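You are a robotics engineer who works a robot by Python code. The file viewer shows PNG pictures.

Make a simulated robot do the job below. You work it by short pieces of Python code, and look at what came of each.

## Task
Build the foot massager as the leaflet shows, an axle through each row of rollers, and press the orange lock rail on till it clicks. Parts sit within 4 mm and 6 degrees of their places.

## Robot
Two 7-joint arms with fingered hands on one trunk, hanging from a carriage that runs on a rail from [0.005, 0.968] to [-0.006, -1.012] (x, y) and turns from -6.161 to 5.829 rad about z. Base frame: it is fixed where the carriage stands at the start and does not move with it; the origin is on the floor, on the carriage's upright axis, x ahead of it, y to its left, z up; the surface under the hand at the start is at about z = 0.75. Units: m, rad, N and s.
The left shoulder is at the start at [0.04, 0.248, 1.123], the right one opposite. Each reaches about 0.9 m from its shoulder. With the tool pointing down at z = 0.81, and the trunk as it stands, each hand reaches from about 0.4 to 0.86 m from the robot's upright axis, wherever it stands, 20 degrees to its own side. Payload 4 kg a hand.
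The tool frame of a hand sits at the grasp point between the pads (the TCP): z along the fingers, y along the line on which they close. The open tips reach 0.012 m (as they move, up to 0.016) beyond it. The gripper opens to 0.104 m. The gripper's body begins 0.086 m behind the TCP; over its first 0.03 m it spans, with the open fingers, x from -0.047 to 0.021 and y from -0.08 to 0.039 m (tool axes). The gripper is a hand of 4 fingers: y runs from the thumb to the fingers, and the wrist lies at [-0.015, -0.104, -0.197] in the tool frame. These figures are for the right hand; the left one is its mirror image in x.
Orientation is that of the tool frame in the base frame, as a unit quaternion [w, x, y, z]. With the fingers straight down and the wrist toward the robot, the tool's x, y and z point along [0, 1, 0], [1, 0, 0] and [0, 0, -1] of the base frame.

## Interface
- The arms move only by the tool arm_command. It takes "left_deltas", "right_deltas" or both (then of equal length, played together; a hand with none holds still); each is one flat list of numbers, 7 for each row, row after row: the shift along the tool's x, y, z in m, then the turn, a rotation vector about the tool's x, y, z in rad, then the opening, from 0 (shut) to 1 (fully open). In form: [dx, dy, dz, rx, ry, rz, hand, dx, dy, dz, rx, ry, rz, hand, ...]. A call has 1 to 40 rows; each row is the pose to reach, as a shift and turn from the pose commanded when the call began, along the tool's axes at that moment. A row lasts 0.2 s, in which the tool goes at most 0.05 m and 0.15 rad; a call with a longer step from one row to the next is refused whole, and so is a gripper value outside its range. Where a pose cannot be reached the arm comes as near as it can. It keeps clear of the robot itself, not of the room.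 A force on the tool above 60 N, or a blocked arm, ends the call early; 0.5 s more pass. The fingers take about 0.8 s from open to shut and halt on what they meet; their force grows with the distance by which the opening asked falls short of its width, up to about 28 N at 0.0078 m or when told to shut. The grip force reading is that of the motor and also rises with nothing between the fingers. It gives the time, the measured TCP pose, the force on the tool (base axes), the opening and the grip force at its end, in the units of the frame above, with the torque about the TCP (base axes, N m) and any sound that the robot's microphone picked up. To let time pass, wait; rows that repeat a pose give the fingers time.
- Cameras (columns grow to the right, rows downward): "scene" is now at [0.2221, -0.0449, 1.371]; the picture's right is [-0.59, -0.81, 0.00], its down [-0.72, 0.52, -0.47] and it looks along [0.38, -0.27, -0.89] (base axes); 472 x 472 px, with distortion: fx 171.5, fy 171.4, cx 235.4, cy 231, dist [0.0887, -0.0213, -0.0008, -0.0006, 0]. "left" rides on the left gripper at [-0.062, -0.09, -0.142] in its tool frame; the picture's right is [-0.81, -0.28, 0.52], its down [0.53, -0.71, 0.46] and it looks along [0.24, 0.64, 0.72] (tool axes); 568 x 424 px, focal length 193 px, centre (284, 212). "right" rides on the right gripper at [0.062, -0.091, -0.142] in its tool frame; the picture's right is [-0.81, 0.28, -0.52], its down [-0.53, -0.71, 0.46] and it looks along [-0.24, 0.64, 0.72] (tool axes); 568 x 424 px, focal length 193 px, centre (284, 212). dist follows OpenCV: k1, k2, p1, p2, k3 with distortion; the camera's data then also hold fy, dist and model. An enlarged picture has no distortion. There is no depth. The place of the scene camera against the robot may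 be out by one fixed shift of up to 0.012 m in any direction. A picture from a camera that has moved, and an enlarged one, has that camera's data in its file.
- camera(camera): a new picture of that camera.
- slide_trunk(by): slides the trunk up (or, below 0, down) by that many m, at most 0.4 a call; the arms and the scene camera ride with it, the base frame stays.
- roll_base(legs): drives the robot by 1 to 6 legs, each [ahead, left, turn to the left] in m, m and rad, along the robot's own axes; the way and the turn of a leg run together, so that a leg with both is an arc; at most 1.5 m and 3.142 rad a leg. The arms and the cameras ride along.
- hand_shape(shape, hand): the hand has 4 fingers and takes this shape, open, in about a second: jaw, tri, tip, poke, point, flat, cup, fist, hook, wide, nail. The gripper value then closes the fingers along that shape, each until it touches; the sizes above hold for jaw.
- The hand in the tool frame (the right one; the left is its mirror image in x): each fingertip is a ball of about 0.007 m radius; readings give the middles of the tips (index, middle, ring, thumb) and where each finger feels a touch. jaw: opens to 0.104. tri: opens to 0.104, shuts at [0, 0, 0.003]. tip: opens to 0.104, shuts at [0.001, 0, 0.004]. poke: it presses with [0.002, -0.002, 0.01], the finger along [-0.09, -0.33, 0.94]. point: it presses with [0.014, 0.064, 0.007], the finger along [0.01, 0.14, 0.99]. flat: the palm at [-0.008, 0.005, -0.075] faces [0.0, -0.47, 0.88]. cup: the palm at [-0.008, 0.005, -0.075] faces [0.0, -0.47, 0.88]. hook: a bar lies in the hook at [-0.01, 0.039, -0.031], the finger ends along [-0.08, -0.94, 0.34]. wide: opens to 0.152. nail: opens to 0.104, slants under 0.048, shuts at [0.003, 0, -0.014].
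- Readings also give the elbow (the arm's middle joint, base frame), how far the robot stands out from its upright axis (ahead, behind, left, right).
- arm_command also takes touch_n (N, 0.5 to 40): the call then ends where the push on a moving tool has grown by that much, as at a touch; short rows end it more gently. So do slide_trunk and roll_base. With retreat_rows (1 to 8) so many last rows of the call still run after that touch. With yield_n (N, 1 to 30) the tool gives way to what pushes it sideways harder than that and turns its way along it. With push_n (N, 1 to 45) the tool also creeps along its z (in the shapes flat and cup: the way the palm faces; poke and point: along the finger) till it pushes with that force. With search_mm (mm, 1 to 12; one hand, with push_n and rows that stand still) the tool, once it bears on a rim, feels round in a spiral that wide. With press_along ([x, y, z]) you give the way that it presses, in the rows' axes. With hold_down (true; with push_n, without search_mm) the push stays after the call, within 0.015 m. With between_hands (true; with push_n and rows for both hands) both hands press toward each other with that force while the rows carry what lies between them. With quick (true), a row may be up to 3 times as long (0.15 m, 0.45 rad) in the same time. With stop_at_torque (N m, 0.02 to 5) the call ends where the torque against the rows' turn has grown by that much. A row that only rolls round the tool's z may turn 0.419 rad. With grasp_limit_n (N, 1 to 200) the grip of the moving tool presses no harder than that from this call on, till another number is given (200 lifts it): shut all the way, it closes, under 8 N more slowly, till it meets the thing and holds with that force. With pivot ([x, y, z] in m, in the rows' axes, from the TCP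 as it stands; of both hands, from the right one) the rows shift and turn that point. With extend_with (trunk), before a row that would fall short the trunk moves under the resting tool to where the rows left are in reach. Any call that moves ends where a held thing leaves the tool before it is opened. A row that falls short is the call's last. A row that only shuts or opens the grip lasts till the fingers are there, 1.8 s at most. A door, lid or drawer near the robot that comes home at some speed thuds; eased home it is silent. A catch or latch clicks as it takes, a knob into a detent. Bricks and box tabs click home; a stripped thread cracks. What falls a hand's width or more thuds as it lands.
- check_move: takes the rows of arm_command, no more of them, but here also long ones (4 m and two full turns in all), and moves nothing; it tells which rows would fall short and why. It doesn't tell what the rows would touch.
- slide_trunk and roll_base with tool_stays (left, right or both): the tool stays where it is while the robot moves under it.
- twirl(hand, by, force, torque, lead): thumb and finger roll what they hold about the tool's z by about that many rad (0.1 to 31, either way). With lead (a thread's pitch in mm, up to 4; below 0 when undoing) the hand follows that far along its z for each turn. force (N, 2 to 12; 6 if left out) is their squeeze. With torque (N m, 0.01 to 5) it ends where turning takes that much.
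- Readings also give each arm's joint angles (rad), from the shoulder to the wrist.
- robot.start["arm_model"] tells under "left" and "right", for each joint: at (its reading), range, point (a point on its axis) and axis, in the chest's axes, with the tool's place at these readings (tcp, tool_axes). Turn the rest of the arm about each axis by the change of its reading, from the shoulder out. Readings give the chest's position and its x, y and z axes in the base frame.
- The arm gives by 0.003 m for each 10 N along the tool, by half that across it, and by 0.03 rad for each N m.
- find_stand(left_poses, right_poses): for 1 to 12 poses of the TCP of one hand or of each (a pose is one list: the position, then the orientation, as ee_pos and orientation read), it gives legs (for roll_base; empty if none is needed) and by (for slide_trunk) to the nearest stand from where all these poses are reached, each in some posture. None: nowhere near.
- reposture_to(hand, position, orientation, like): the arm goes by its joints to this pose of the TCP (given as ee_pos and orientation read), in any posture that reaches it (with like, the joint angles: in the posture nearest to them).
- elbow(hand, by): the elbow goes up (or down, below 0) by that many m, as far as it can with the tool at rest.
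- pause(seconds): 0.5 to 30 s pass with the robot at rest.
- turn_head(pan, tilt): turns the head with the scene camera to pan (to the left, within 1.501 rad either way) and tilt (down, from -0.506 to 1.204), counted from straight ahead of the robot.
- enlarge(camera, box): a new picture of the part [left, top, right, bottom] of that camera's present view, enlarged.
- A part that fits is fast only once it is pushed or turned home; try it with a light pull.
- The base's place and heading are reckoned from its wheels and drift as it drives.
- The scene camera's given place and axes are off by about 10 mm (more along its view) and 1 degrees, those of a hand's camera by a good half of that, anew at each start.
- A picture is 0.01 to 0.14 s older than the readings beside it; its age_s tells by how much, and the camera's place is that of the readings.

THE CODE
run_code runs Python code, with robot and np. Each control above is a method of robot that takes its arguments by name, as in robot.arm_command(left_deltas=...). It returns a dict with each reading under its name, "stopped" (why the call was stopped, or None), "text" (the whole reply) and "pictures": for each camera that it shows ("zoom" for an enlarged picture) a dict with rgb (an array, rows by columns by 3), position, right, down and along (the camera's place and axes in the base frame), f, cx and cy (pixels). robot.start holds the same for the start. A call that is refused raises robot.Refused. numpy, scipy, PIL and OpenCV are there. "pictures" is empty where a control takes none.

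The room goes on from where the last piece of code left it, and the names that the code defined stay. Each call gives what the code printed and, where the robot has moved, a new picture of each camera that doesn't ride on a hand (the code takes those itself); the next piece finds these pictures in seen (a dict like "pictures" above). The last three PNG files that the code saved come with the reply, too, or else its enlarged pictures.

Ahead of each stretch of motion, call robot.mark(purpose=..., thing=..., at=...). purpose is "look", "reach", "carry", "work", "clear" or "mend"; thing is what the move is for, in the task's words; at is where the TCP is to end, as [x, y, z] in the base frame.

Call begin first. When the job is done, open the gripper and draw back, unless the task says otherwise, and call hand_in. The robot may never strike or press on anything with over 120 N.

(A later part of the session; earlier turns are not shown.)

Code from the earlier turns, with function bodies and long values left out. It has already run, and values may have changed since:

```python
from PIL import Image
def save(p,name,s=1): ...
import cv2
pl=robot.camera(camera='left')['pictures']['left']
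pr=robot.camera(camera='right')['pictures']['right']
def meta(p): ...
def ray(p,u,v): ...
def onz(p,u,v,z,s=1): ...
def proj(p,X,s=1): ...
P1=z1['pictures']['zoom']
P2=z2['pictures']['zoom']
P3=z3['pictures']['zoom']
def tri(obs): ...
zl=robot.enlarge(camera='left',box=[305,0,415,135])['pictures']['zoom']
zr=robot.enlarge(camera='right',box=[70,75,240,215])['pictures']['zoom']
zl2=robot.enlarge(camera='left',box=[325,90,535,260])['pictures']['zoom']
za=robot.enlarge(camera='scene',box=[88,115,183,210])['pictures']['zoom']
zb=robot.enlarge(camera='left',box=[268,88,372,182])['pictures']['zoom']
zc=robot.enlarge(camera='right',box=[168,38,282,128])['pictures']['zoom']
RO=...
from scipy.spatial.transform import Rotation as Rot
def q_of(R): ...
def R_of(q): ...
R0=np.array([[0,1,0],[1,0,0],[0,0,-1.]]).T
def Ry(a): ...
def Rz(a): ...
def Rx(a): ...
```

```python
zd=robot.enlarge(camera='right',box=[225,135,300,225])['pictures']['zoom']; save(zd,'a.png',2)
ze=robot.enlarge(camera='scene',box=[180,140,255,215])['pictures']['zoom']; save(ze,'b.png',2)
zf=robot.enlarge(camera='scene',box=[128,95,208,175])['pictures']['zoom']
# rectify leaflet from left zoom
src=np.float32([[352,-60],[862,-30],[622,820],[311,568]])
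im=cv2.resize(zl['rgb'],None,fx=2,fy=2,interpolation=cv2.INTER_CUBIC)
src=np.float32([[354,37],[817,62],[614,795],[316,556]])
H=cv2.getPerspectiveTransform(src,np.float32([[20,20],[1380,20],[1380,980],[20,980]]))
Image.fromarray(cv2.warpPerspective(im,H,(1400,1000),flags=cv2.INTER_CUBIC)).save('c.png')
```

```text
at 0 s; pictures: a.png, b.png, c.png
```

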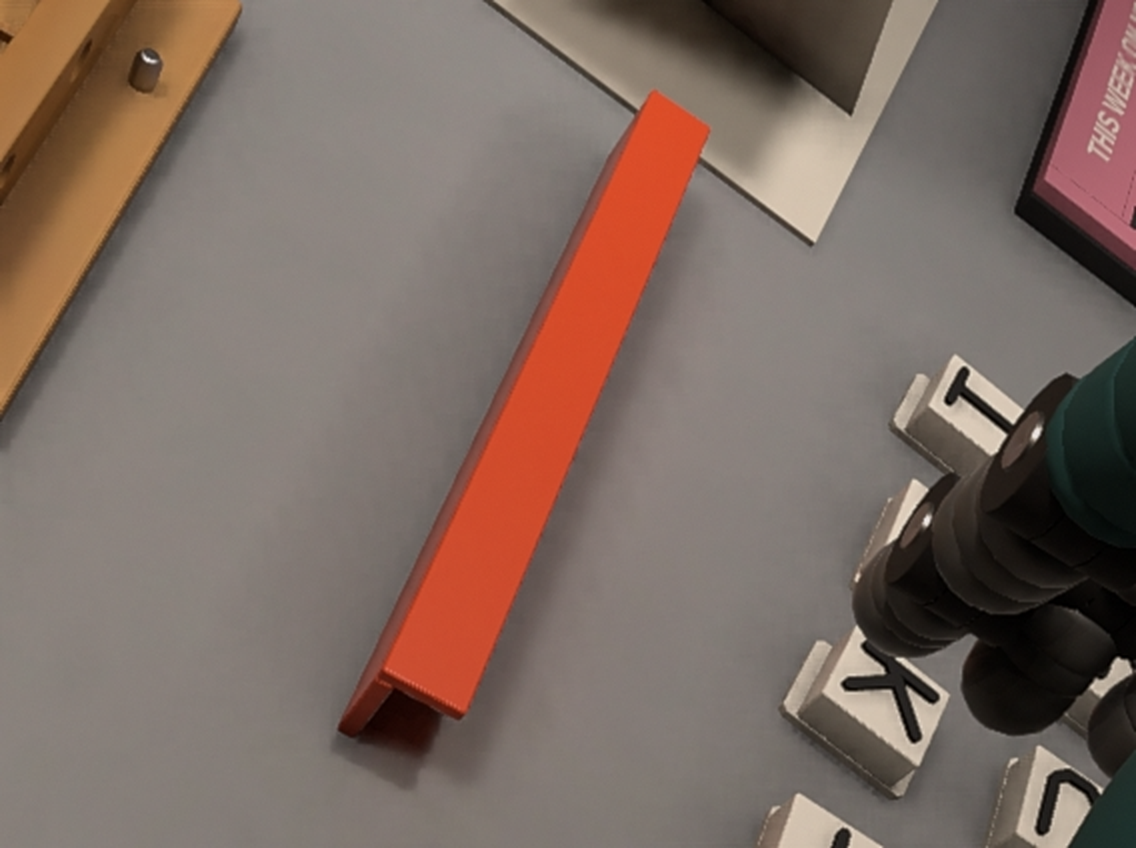

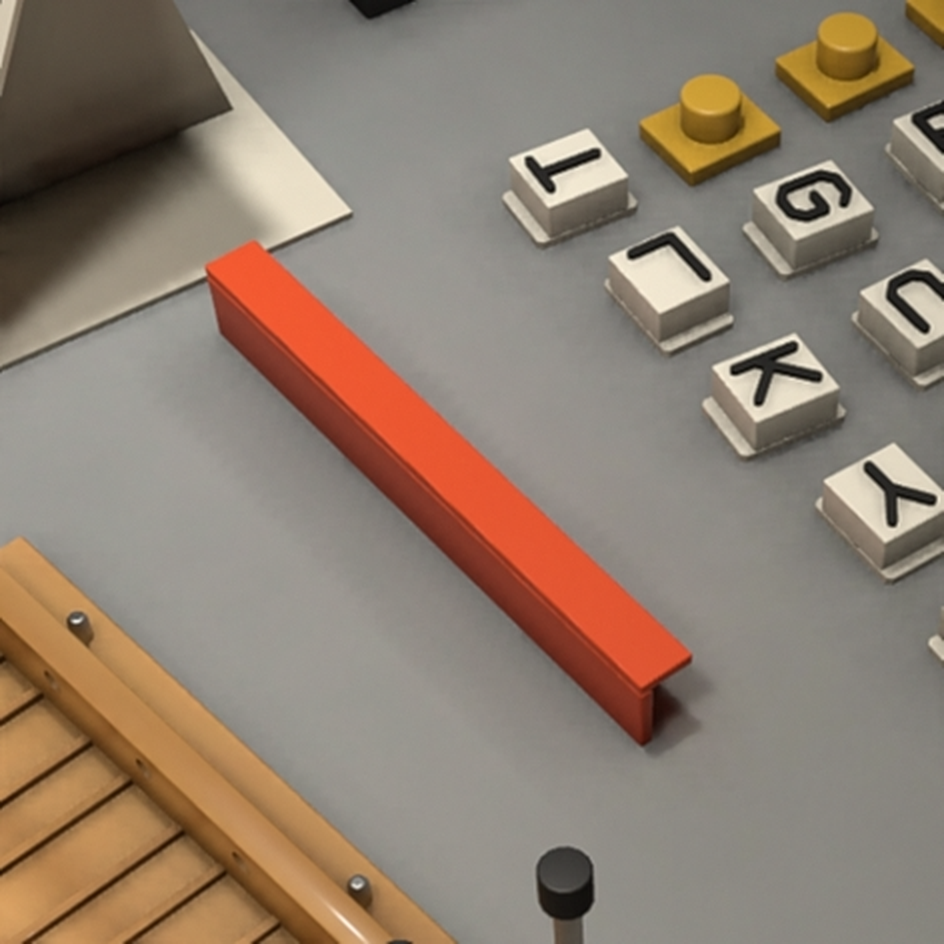

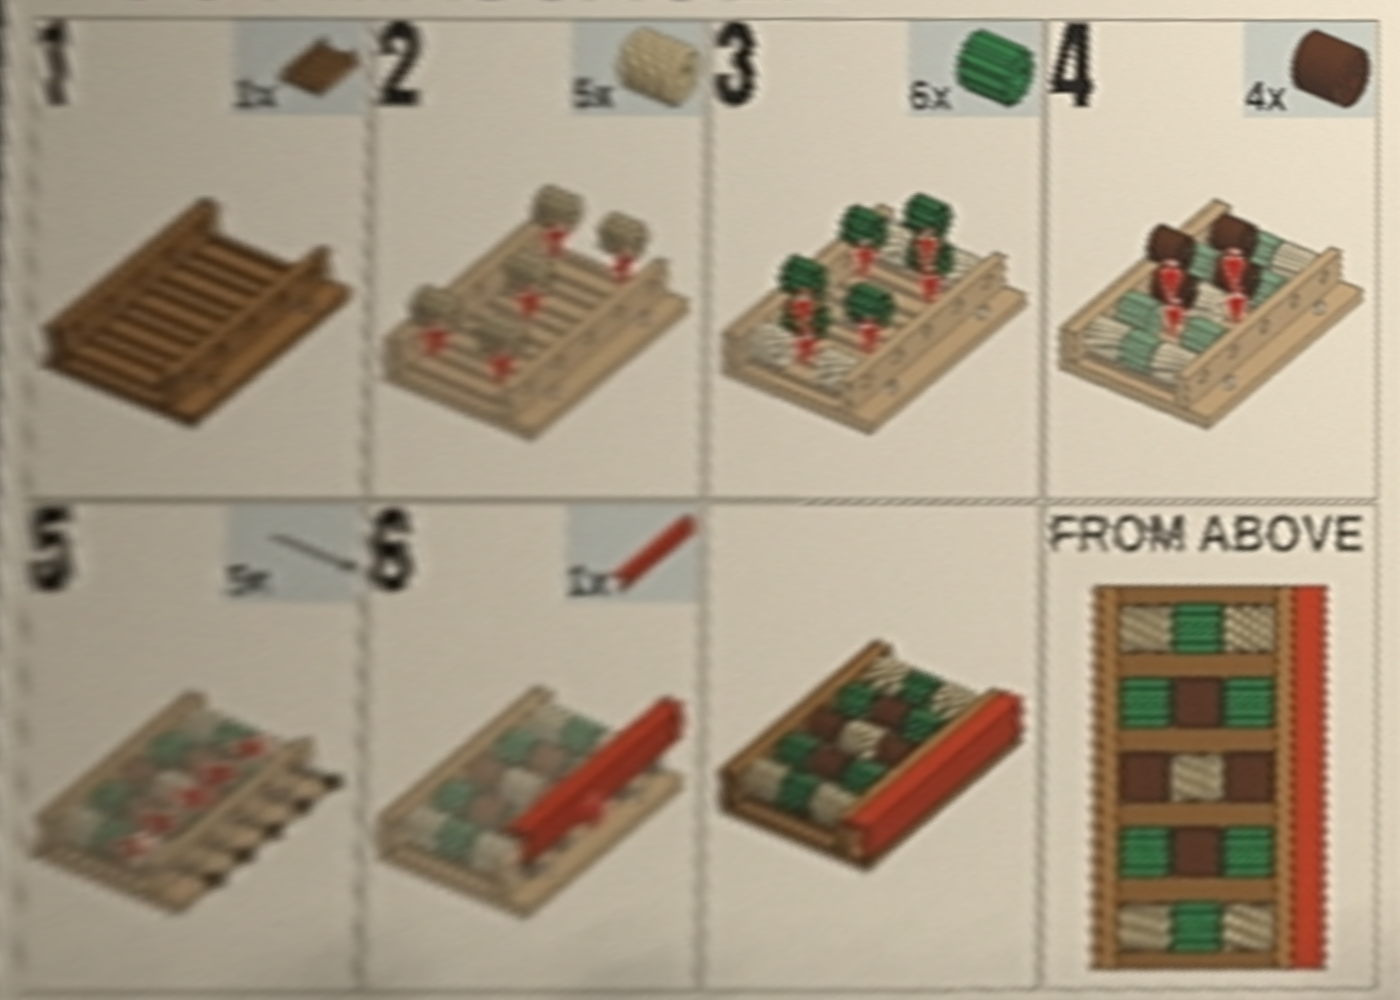

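```python
from scipy.optimize import least_squares
from scipy.sparse import lil_matrix
PICS={}   # name -> dict(p, cam, ep)
OBS=[]    # (picname, ptname, u, v, sigma_px_native) in zoom picture's own continuous px
def reg(name,p,cam,ep=0,grp=None): PICS[name]=dict(p=p,cam=cam,ep=ep,grp=grp or name)
def add(name,d,s=2,sig=0.3):
    for k,(u,v) in d.items():
        OBS[:]=[o for o in OBS if not(o[0]==name and o[1]==k)]
        OBS.append((name,k,u/s,v/s,sig))
for n,p in dict(P1=P1,P2=P2,P3=P3,za=za,ze=ze).items(): reg(n,p,'scene',0,'s0')
for n,p in dict(zl=zl,zl2=zl2,zb=zb,pl=pl).items(): reg(n,p,'left',0,'l0')
for n,p in dict(zr=zr,zc=zc,zd=zd,pr=pr).items(): reg(n,p,'right',0,'r0')
for n,o in RO.items():
    add('za',{n:o[0]});add('zb',{n:o[1]});add('zc',{n:o[2]})
add('zr',dict(Lfo=(626,67),Lfi=(670,97),Lno=(111,449),Rfi=(951,267),Rfo=(979,283),Rni=(648,686),Rno=(692,707),Bf=(1009,367),Bn=(757,790),Df=(949,401),Dn=(796,644),ax3=(116,320),ax4=(384,482),ax5=(623,625)))
add('zl2',dict(Lfo=(76,440),Lfi=(101,419),Lno=(453,772),Lni=(487,749),Rfi=(275,274),Rfo=(294,260),Rni=(764,549),Rno=(797,526),Bf=(337,269),Bn=(838,525),Df=(395,308),Dn=(680,457),HR5=(311,306),HR4=(385,349),HR3=(469,398),HR2=(567,453),HR1=(683,519),ax1=(398,808),ax2=(571,721),ax3=(758,623),ax4=(967,515),
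 rFL=(459,65),rFR=(497,35),rNL=(981,256),rNR=(1038,218),rNLb=(957,310),rFLb=(461,109),leafN=(262,202)))
add('P3',dict(Lfo=(73,257),Lfi=(107,236),Lno=(399,625),Rfi=(317,107),Rfo=(337,95),Bf=(391,115),Bn=(719,420),Df=(432,170),Dn=(624,351),HR5=(353,152),HR4=(411,208),HR3=(474,269),HR2=(539,331),HR1=(607,398),ax1=(276,622),ax2=(408,546),ax3=(533,476),ax4=(652,408),ax5=(765,343)))
add('ze',dict(rFL=(206,267),rFR=(256,240),rNL=(641,684),rNR=(692,657),rNLb=(643,744),rFLb=(219,334),leafB=(352,214)))
add('zd',dict(rFL=(653,90),rFR=(710,128),rNL=(384,669),rNR=(466,711),rNLb=(339,727),leafB=(814,244)))
add('zl',dict(leafB=(991,569),leafF=(311,568)))
add('za',dict(leafN=(833,547),t4=(57,268),leafF=(507,100))); add('zb',dict(t4=(179,344))); add('zc',dict(leafN=(728,823)))
add('P1',dict(t1=(325,893),t2=(902,525)),sig=0.6); add('pl',dict(t1=(769,613)),sig=1.0); add('pr',dict(t2=(704,693)),sig=1.0)
CAL=dict(scene=np.zeros(6),left=np.zeros(6),right=np.zeros(6)); EP={0:np.zeros(4)}; PTS={}; GN={}
def campose(p,cam,ep,cal=None,epd=None,gn=None):
    c=(cal or CAL)[cam]; e=(epd or EP).get(ep,np.zeros(4))
    R=np.stack([p['right'],p['down'],p['along']],1); u,_,vt=np.linalg.svd(R); R=u@vt
    if gn is not None: c=c+gn
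    t=np.array(p['position'])+R@c[:3]; R=R@Rot.from_rotvec(c[3:]).as_matrix()
    E=Rz(e[3]); return E@R, E@t+e[:3]
def fix(p,cam,ep=0):
    R,t=campose(p,cam,ep); q=dict(p); q.update(position=t,right=R[:,0],down=R[:,1],along=R[:,2]); return q
def ray(p,u,v):
    if 'dist' in p and p['dist'] is not None and np.any(p['dist']):
        K=np.array([[p['f'],0,p['cx']],[0,p.get('fy',p['f']),p['cy']],[0,0,1.]])
        x,y=cv2.undistortPoints(np.array([[[u,v]]],float),K,np.array(p['dist'],float))[0,0]
    else:
        x=(u-p['cx'])/p['f']; y=(v-p['cy'])/p.get('fy',p['f'])
    d=np.array(p['right'])*x+np.array(p['down'])*y+np.array(p['along'])
    return np.array(p['position']),d/np.linalg.norm(d)
def onz(p,u,v,z,s=2):
    o,d=ray(p,u/s,v/s); return o+d*(z-o[2])/d[2]
def proj(p,X,s=2):
    X=np.atleast_2d(X)-p['position']
    c=np.stack([X@p['right'],X@p['down'],X@p['along']],1)
    x=c[:,0]/c[:,2]; y=c[:,1]/c[:,2]
    if 'dist' in p and p['dist'] is not None and np.any(p['dist']):
        k1,k2,p1,p2,k3=p['dist']; r2=x*x+y*y; f=1+k1*r2+k2*r2**2+k3*r2**3
        x,y=x*f+2*p1*x*y+p2*(r2+2*x*x), y*f+p1*(r2+2*y*y)+2*p2*x*y
    return np.stack([p['f']*x+p['cx'],p.get('fy',p['f'])*y+p['cy']],1)*s
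def tri(obs):
    A=np.zeros((3,3));b=np.zeros(3);rs=[]
    for p,u,v,s in obs:
        o,d=ray(p,u/s,v/s); M=np.eye(3)-np.outer(d,d);A+=M;b+=M@o;rs.append((o,M))
    X=np.linalg.solve(A,b); return X,np.array([np.linalg.norm(M@(X-o)) for o,M in rs])
LEVEL=[list(RO),['Lfo','Lfi','Lno','Lni','Rfi','Rfo','Rni','Rno'],['ax1','ax2','ax3','ax4','ax5'],['rFL','rFR','rNL','rNR'],['Bf','Bn'],['Df','Dn'],['HR1','HR2','HR3','HR4','HR5']]
ONTABLE=['rNLb','rFLb','t1','t2','t4']
def BA(verbose=True):
    names=sorted({o[1] for o in OBS}); names=[n for n in names if len({PICS[o[0]]['grp'] for o in OBS if o[1]==n})>1]
    idx={n:i for i,n in enumerate(names)}
    X0=np.array([tri([(fix(PICS[o[0]]['p'],PICS[o[0]]['cam'],PICS[o[0]]['ep']),o[2],o[3],1) for o in OBS if o[1]==n])[0] for n in names])
    eps=sorted({P['ep'] for P in PICS.values()}-{0}); grps=sorted({P['grp'] for P in PICS.values()})
    by={}
    for o in OBS:
        if o[1] in idx: by.setdefault(o[0],[]).append(o)
    x0=np.concatenate([CAL['scene'],CAL['left'],CAL['right']]+[EP.get(e,np.zeros(4)) for e in eps]+[np.zeros(6*len(grps)),[0.75],X0.ravel()])
    def un(x):
        cal=dict(scene=x[:6],left=x[6:12],right=x[12:18]); k=18; epd={0:np.zeros(4)}
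        for e in eps: epd[e]=x[k:k+4];k+=4
        gn={g:x[k+6*i:k+6*i+6] for i,g in enumerate(grps)};k+=6*len(grps)
        return cal,epd,gn,x[k],x[k+1:].reshape(-1,3)
    def res(x,det=False):
        cal,epd,gn,zt,X=un(x); r=[];D=[]
        for n,os_ in by.items():
            P=PICS[n];p=P['p'];R,t=campose(p,P['cam'],P['ep'],cal,epd,gn[P['grp']])
            c=(X[[idx[o[1]] for o in os_]]-t)@R
            uv=c[:,:2]/c[:,2:]*p['f']+[p['cx'],p['cy']]
            e=(uv-np.array([o[2:4] for o in os_]))*(193/p['f'])
            r.append((e/np.array([[o[4]] for o in os_])).ravel())
            if det: D+=[(n,o[1],ee) for o,ee in zip(os_,e)]
        if det: return D
        r+=[cal['scene']/([0.009]*3+[0.012]*3),cal['left']/([0.004]*3+[0.007]*3),cal['right']/([0.004]*3+[0.007]*3)]
        r+=[epd[e]/[0.01,0.02,0.0005,0.03] for e in eps]+[g/([0.0003]*3+[0.001]*3) for g in gn.values()]
        for L in LEVEL:
            z=X[[idx[n] for n in L if n in idx],2]
            if len(z): r.append((z-z.mean())/0.0005)
        r.append((X[[idx[n] for n in ONTABLE if n in idx],2]-zt)/0.0007); r.append([(zt-ZT[0])/ZT[1]])
        return np.concatenate(r)
    s=least_squares(res,x0,loss='soft_l1',f_scale=2,x_scale=0.001,max_nfev=40)
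    cal,epd,gn,zt,X=un(s.x); CAL.update(cal);EP.update(epd);GN.update(gn);PTS.update({n:X[i] for n,i in idx.items()})
    D=res(s.x,True)
    if verbose:
        print('zt',zt,'rms',np.sqrt(np.mean([d[2]**2 for d in D])),CAL,EP)
        print([(a,b,np.round(c,2).tolist()) for a,b,c in D if np.linalg.norm(c)>0.7])
ZT=[0.75,0.003]
BA()
for n,x in PTS.items(): print(n,x)
```

```text
zt 0.7608862535935709 rms 0.1449389115036354 {'scene': array([ 0.0088, -0.0003, -0.0094, -0.002 ,  0.0033, -0.0076]), 'left': array([-0.0049,  0.0004, -0.008 ,  0.0081, -0.0151,  0.007 ]), 'right': array([-0.0095, -0.002 , -0.0008,  0.0034,  0.003 ,  0.0097])} {0: array([0., 0., 0., 0.])}
[('zl2', 'Lno', [-0.69, 0.31])]
Bf [ 0.8183 -0.1806  0.7685]
Bn [ 0.5551 -0.2193  0.7686]
Df [ 0.759  -0.1772  0.7819]
Dn [ 0.6061 -0.1996  0.7819]
HR1 [ 0.5734 -0.1722  0.8031]
HR2 [ 0.6234 -0.1651  0.8031]
HR3 [ 0.673  -0.1577  0.8031]
HR4 [ 0.7236 -0.1509  0.8031]
HR5 [ 0.7742 -0.1438  0.8031]
Lfi [ 0.7943 -0.0239  0.8016]
Lfo [ 0.7925 -0.0059  0.8016]
Lno [ 0.5288 -0.0455  0.8021]
Rfi [ 0.8111 -0.1441  0.8018]
Rfo [ 0.8127 -0.1566  0.8017]
Rni [ 0.549  -0.1816  0.8016]
Rno [ 0.5507 -0.1949  0.8015]
ax1 [ 0.4883 -0.0113  0.9219]
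ax2 [ 0.4878 -0.0608  0.922 ]
ax3 [ 0.4883 -0.1101  0.922 ]
ax4 [ 0.488  -0.1596  0.922 ]
ax5 [ 0.4872 -0.2085  0.922 ]
b1 [1.2734 0.0196 0.7984]
b2 [1.1971 0.017  0.7984]
b3 [1.1326 0.0124 0.7983]
b4 [ 0.8946 -0.1437  0.7983]
c1 [ 1.27   -0.0521  0.7983]
c2 [ 1.2092 -0.0544  0.7983]
c3 [ 1.0919 -0.0523  0.7984]
c4 [ 1.2247 -0.1416  0.7983]
c5 [ 0.869  -0.0753  0.7983]
g1 [ 1.2928 -0.1161  0.7984]
g2 [ 1.1429 -0.1394  0.7984]
g3 [ 1.0531 -0.1208  0.7983]
g4 [1.0062 0.022  0.7983]
g5 [ 0.9578 -0.0398  0.7983]
g6 [0.8766 0.     0.7983]
leafB [ 0.9077 -0.3766  0.759 ]
leafF [ 1.3245 -0.1921  0.767 ]
leafN [ 0.9099 -0.1875  0.7623]
rFL [ 0.8765 -0.2974  0.7921]
rFLb [ 0.8769 -0.2966  0.7609]
rFR [ 0.8781 -0.3206  0.7922]
rNL [ 0.6125 -0.3177  0.7923]
rNLb [ 0.6125 -0.3176  0.7612]
rNR [ 0.6144 -0.3396  0.7921]
t1 [0.4559 0.0546 0.7609]
t2 [ 0.4527 -0.7011  0.7609]
t4 [1.3307 0.0558 0.7609]
at 0 s; pictures: none, as the robot has not moved
```

```python
from PIL import ImageDraw
def overlay(p,polys,name,s=2,crop=None,col=(255,0,255)):
    im=Image.fromarray(p['rgb']); im=im.resize((int(im.width*s),int(im.height*s)),Image.LANCZOS); d=ImageDraw.Draw(im)
    for P in polys:
        P=np.atleast_2d(P)
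        if np.any((P-p['position'])@p['along']<0.01): continue
        uv=proj(p,P,s)-0.5
        if len(uv)==1: u,v=uv[0]; d.line([u-4,v,u+4,v],fill=col); d.line([u,v-4,u,v+4],fill=col)
        else: d.line([tuple(x) for x in uv],fill=col,width=1)
    if crop: im=im.crop(crop)
    im.save(name)
def circ(c,r,ax=(0,0,1),n=40):
    ax=np.array(ax,float); ax/=np.linalg.norm(ax); a=np.cross(ax,[0.3,0.5,0.81]);a/=np.linalg.norm(a);b=np.cross(ax,a);t=np.linspace(0,2*np.pi,n)
    return np.array(c)+r*(np.outer(np.cos(t),a)+np.outer(np.sin(t),b))
def FX(n): P=PICS[n]; return fix(P['p'],P['cam'],P['ep'])
pol=[]
for n in RO: pol+=[circ(PTS[n]-[0,0,0.002],0.017),circ(PTS[n],0.0055),circ(PTS[n]-[0,0,0.0355],0.017)]
overlay(FX('zc'),pol,'a.png')
def onplane(p,u,v,X0,n,s=2):
    o,d=ray(p,u/s,v/s); return o+d*((X0-o)@n)/(d@n)
ex=(PTS['Rfi']-PTS['Rni']+PTS['Lfo']-PTS['Lno']+PTS['Bf']-PTS['Bn']); ex[2]=0; ex/=np.linalg.norm(ex); ey=np.cross([0,0,1],ex)
print('yaw',np.degrees(np.arctan2(ex[1],ex[0])))
O=(PTS['Rfi']+PTS['Rni'])/2; O[2]=0.7609
loc=lambda X: np.array([(X-O)@ex,(X-O)@ey,(X-O)[2]])
for n in ['Bf','Bn','Df','Dn','Lfi','Lfo','Lno','Rfi','Rfo','Rni','Rno']: print(n,loc(PTS[n]))
for uv in [(632,150),(562,208),(481,274),(385,354),(273,447)]: print('HL',loc(onplane(FX('zr'),*uv,PTS['Lfi'],ey)))
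for uv in [(311,306),(385,349),(469,398),(567,453),(683,519)]: print('HR',loc(onplane(FX('zl2'),*uv,PTS['Rfi'],ey)))
for uv in [(649,173),(610,206),(580,230),(538,265),(505,296),(455,337),(415,373),(359,421),(312,463),(246,519)]: print('rib',loc(onplane(FX('zr'),*uv,PTS['Lfi'],ey)))
zg=robot.enlarge(camera='right',box=[85,100,175,190])['pictures']['zoom']; save(zg,'b.png',2)
zh=robot.enlarge(camera='scene',box=[250,70,410,230])['pictures']['zoom']; save(zh,'c.png',2)
```

```text
yaw 8.34841729685992
Bf [ 0.1342 -0.0376  0.0076]
Bn [-0.1318 -0.0377  0.0077]
Df [ 0.076  -0.0256  0.021 ]
Dn [-0.0785 -0.0256  0.021 ]
Lfi [0.1332 0.1209 0.0407]
Lfo [0.1341 0.139  0.0407]
Lno [-0.1326  0.1381  0.0412]
Rfi [ 0.1324 -0.0005  0.0409]
Rfo [ 0.1322 -0.013   0.0408]
Rni [-0.1324  0.0005  0.0407]
Rno [-0.1326 -0.0128  0.0406]
HL [0.1045 0.1209 0.0294]
HL [0.0535 0.1209 0.0295]
HL [0.0022 0.1209 0.03  ]
HL [-0.05    0.1209  0.0298]
HL [-0.1015  0.1209  0.0297]
HR [ 0.1064 -0.0005  0.0302]
HR [ 0.0538 -0.0005  0.0291]
HR [ 0.002  -0.0005  0.0278]
HR [-0.05   -0.0005  0.0282]
HR [-0.102  -0.0005  0.0279]
rib [0.1211 0.1209 0.0103]
rib [0.0898 0.1209 0.0107]
rib [0.0672 0.1209 0.0117]
rib [0.0379 0.1209 0.0124]
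rib [0.0164 0.1209 0.0112]
rib [-0.0139  0.1209  0.0122]
rib [-0.0364  0.1209  0.0116]
rib [-0.0654  0.1209  0.0118]
rib [-0.088   0.1209  0.0112]
rib [-0.1169  0.1209  0.0116]
at 0 s; pictures: a.png, b.png, c.png
```

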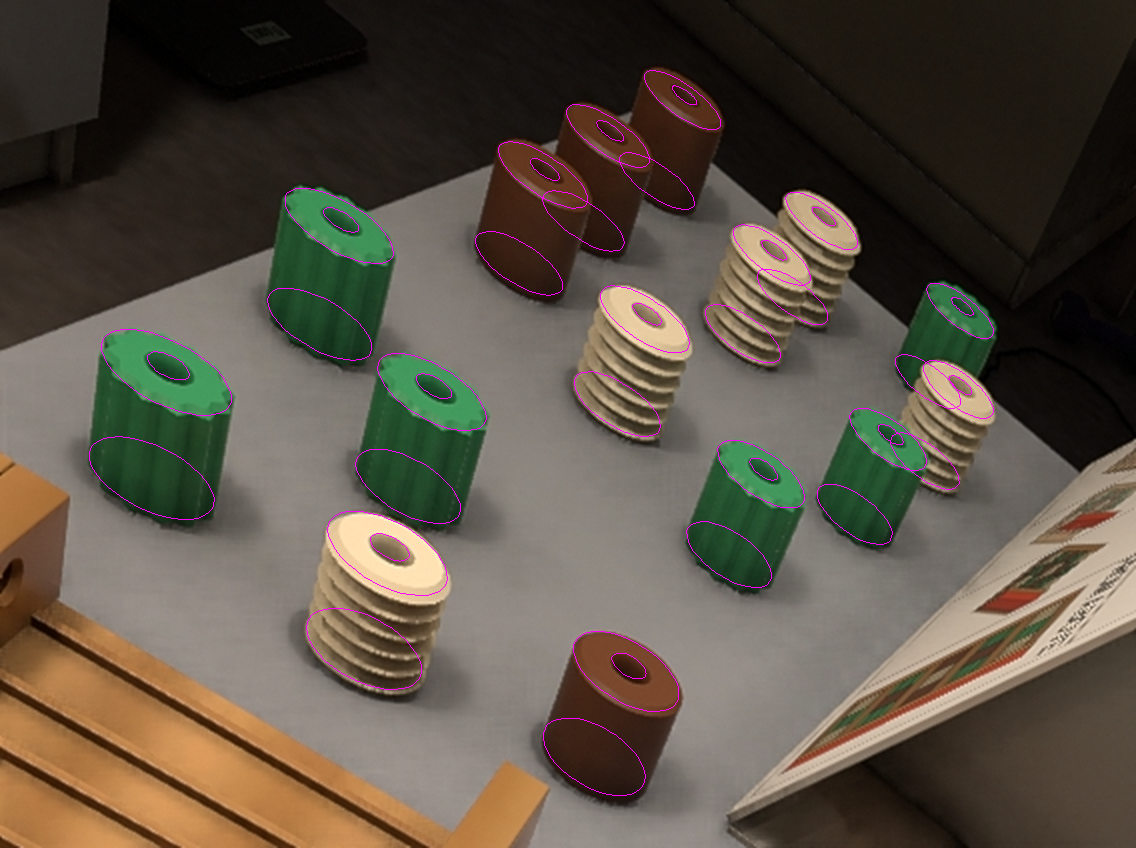

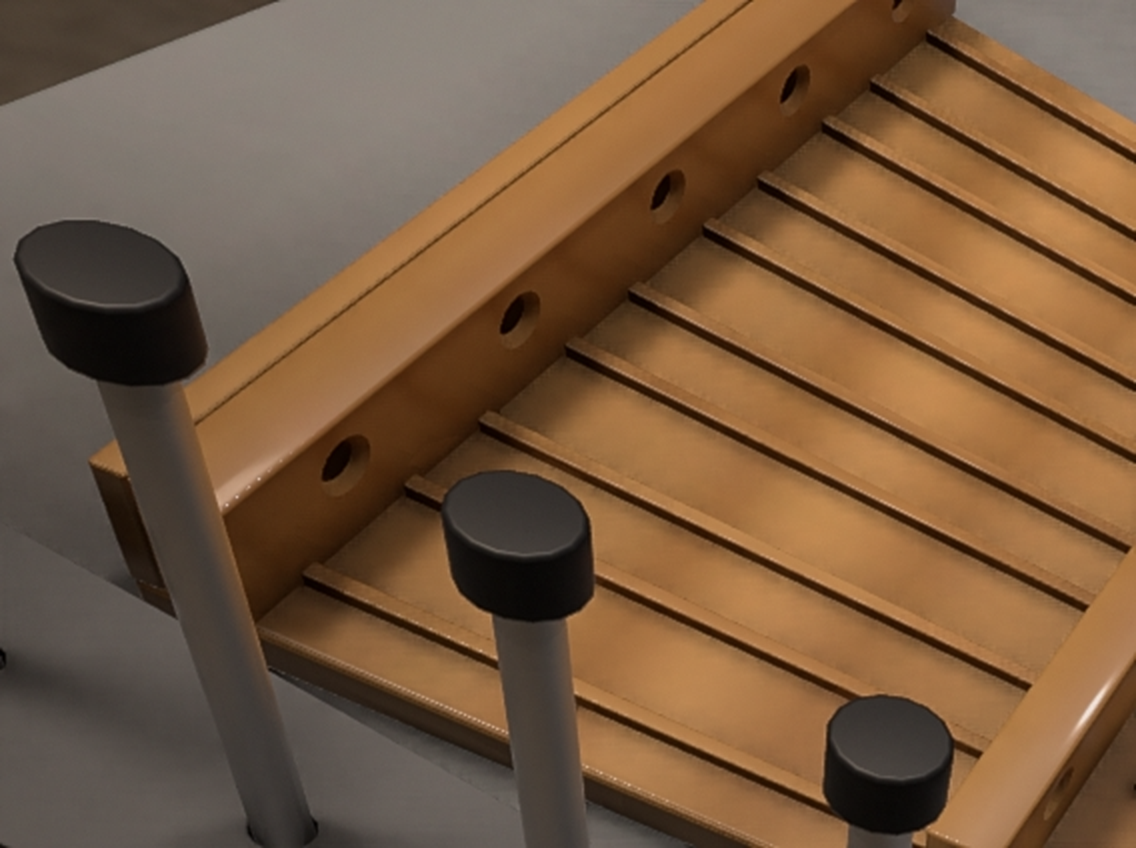

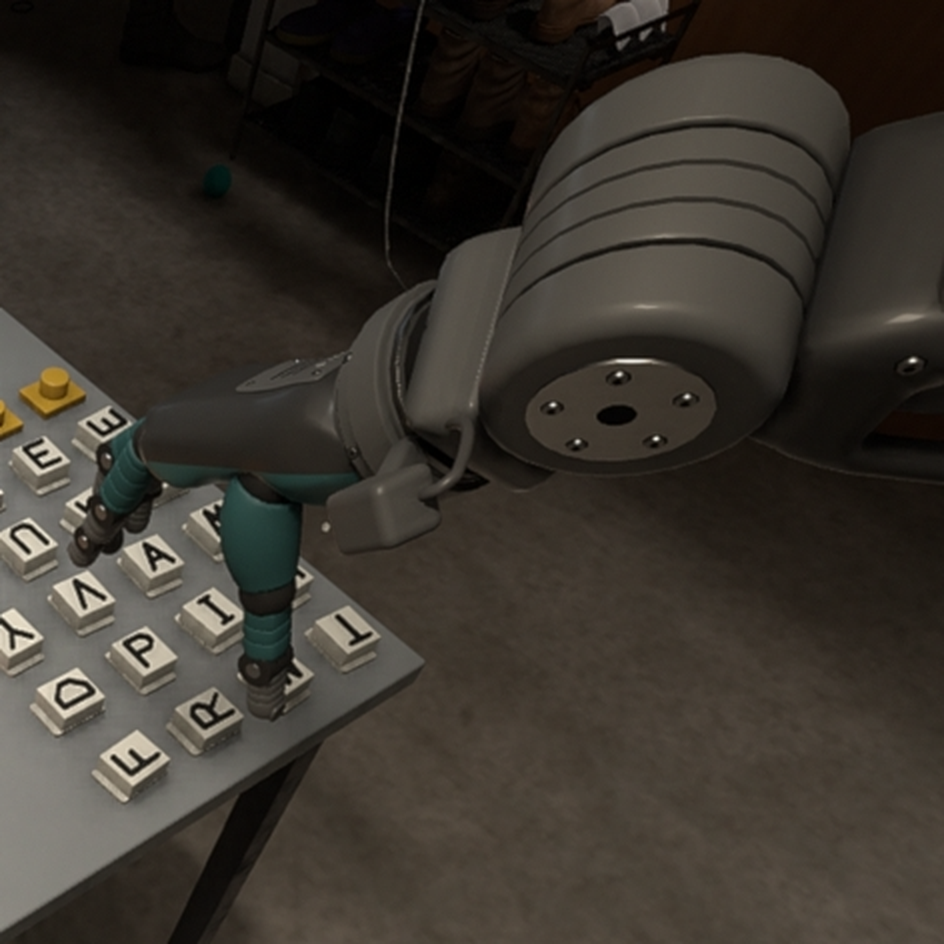

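```python
AM=robot.start['arm_model']
def _prep(h):
    m=AM[h]; ax=np.array(m['axis']); ax/=np.linalg.norm(ax,axis=1)[:,None]
    u,_,vt=np.linalg.svd(np.array(m['tool_axes']).T)
    return dict(at=np.array(m['at']),rng=np.array(m['range']),pt=np.array(m['point']),ax=ax,tcp=np.array(m['tcp']),R=u@vt)
ARM={h:_prep(h) for h in ('left','right')}
def rod(a,t):
    K=np.array([[0,-a[2],a[1]],[a[2],0,-a[0]],[-a[1],a[0],0]]); return np.eye(3)+np.sin(t)*K+(1-np.cos(t))*K@K
def fk(h,q,stand):
    # stand=(y,heading,chest z)
    m=ARM[h]; R=Rz(stand[1]); t=np.array([-0.0004+0.0055*stand[0],stand[0],stand[2]]); P=[];A=[]
    for i in range(7):
        P.append(R@m['pt'][i]+t);A.append(R@m['ax'][i])
        Ri=rod(m['ax'][i],q[i]-m['at'][i]); t=t+R@(m['pt'][i]-Ri@m['pt'][i]); R=R@Ri
    return R@m['tcp']+t,R@m['R'],np.array(P),np.array(A)
def ik(h,p,R,stand,q0,it=60,center=0.05):
    m=ARM[h]; q=np.array(q0,float); lo,hi=m['rng'].T; mid=(lo+hi)/2; w=(hi-lo)/2
    for k in range(it):
        x,Rc,P,A=fk(h,q,stand); e=np.r_[p-x,0.3*Rot.from_matrix(R@Rc.T).as_rotvec()]
        J=np.vstack([np.cross(A,x-P).T,0.3*A.T]); Ji=J.T@np.linalg.inv(J@J.T+1e-4*np.eye(6))
        g=-((q-mid)/w)**5/w*center*10 if k<it-12 else np.zeros(7)
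        dq=Ji@e+(np.eye(7)-Ji@J)@g; n=np.abs(dq).max()
        if n>0.3: dq*=0.3/n
        q=np.clip(q+dq,lo+0.01,hi-0.01)
    x,Rc,P,A=fk(h,q,stand); e=np.r_[p-x,0.3*Rot.from_matrix(R@Rc.T).as_rotvec()]
    return q,np.linalg.norm(e),P
rad=np.radians
def Rpick(psi,p):  # left hand, index on top, z at azimuth psi pitched p down
    return Rz(rad(psi))@Ry(rad(p))@np.array([[0,0,-1],[0,1,0],[1,0,0.]]).T
YAW=np.arctan2(ex[1],ex[0])
def RplaceB(p,rho=0): return Rz(YAW)@Ry(rad(rho))@Rx(rad(p))@R0
def RplaceA(p,rho=0): return Rz(YAW+np.pi)@Ry(rad(rho))@Rx(rad(p))@R0
print(Rpick(-30,30),RplaceB(30),RplaceA(30),RplaceB(30,20))
rng=np.random.default_rng(0)
def best(h,p,R,stand,n=8):
    out=[]; lo,hi=ARM[h]['rng'].T
    for k in range(n):
        q,e,P=ik(h,np.array(p),R,stand,rng.uniform(lo*0.7+hi*0.3,lo*0.3+hi*0.7) if k else ARM[h]['at'])
        if e<0.002: out.append((np.minimum(q-lo,hi-q)[[0,1,2,4,5,6]].min(),q,P))
    out.sort(key=lambda o:-o[0]); return out
for st in [(0.05,rad(-65),0.95),(0.15,rad(-65),0.95)]:
  print(st)
  for n,p,R in [('c3',[1.092,-0.052,0.785],Rpick(-40,30)),('c5',[0.869,-0.075,0.785],Rpick(-45,35)),('B1',[0.565,-0.12,0.787],RplaceB(30,20)),('B5',[0.77,-0.09,0.787],RplaceB(30)),('A1',[0.565,-0.12,0.787],RplaceA(30)),('A5',[0.77,-0.09,0.787],RplaceA(30))]:
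    o=best('left',p,R,st)
    print(n,[(round(a,2),np.round(q,2).tolist(),'elb',np.round(P[3],2).tolist()) for a,q,P in o[:1]])
```

```text
[[-0.433  0.5    0.75 ]
 [ 0.25   0.866 -0.433]
 [-0.866  0.    -0.5  ]] [[-0.1257  0.9894 -0.0726]
 [ 0.8568  0.1452  0.4947]
 [ 0.5     0.     -0.866 ]] [[ 0.1257 -0.9894  0.0726]
 [-0.8568 -0.1452 -0.4947]
 [ 0.5     0.     -0.866 ]] [[ 0.0435  0.9297 -0.3657]
 [ 0.8817  0.1364  0.4517]
 [ 0.4698 -0.342  -0.8138]]
(0.05, np.float64(-1.1344640137963142), 0.95)
c3 [(np.float64(1.17), [0.98, 0.76, 0.67, 0.58, -0.5, -0.59, 1.53], 'elb', [0.54, 0.04, 0.85])]
c5 [(np.float64(0.73), [0.19, 0.49, 0.66, 1.83, -0.16, -1.28, 1.6], 'elb', [0.43, 0.12, 0.68])]
B1 [(np.float64(0.02), [0.89, -0.33, 0.64, 1.89, -1.53, -1.99, -0.29], 'elb', [0.27, -0.15, 0.77])]
B5 [(np.float64(0.41), [0.97, 0.01, 0.76, 1.51, -1.34, -1.58, -0.08], 'elb', [0.38, -0.13, 0.79])]
A1 [(np.float64(0.67), [0.87, 1.89, -0.98, 1.93, -0.6, 1.19, 0.96], 'elb', [0.51, 0.3, 1.01])]
A5 [(np.float64(0.39), [-0.55, 1.89, 0.11, 0.96, -0.3, 1.62, 0.47], 'elb', [0.55, 0.18, 1.02])]
(0.15, np.float64(-1.1344640137963142), 0.95)
c3 []
c5 [(np.float64(0.68), [0.32, 0.64, 0.31, 1.66, -0.21, -1.33, 1.9], 'elb', [0.47, 0.21, 0.72])]
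B1 [(np.float64(0.17), [-0.83, 2.39, 0.59, 1.56, 1.86, -1.68, 1.5], 'elb', [0.52, 0.12, 1.1])]
B5 [(np.float64(0.4), [1.11, 0.0, 0.71, 1.17, -1.42, -1.61, 0.17], 'elb', [0.39, -0.05, 0.83])]
A1 [(np.float64(0.75), [-0.19, 1.81, 0.05, 1.76, -0.56, 1.09, 1.03], 'elb', [0.55, 0.31, 1.02])]
A5 [(np.float64(0.26), [1.47, 1.19, -1.32, 0.74, -0.91, 1.74, 0.75], 'elb', [0.57, 0.21, 0.94])]
at 0 s; pictures: none, as the robot has not moved
```

```python
def bright(p,name,g=0.55,s=2):
    a=(np.clip(p['rgb']/255.,0,1)**g*255).astype(np.uint8); im=Image.fromarray(a); im.resize((int(im.width*s),int(im.height*s)),Image.LANCZOS).save(name)
zi=robot.enlarge(camera='right',box=[228,192,268,222])['pictures']['zoom']; bright(zi,'a.png'); reg('zi',zi,'right',0,'r0')
zj=robot.enlarge(camera='scene',box=[218,180,244,206])['pictures']['zoom']; bright(zj,'b.png'); reg('zj',zj,'scene',0,'s0')
zk=robot.enlarge(camera='scene',box=[0,150,130,300])['pictures']['zoom']; bright(zk,'c.png',0.7)
```

```text
at 0 s; pictures: a.png, b.png, c.png
```

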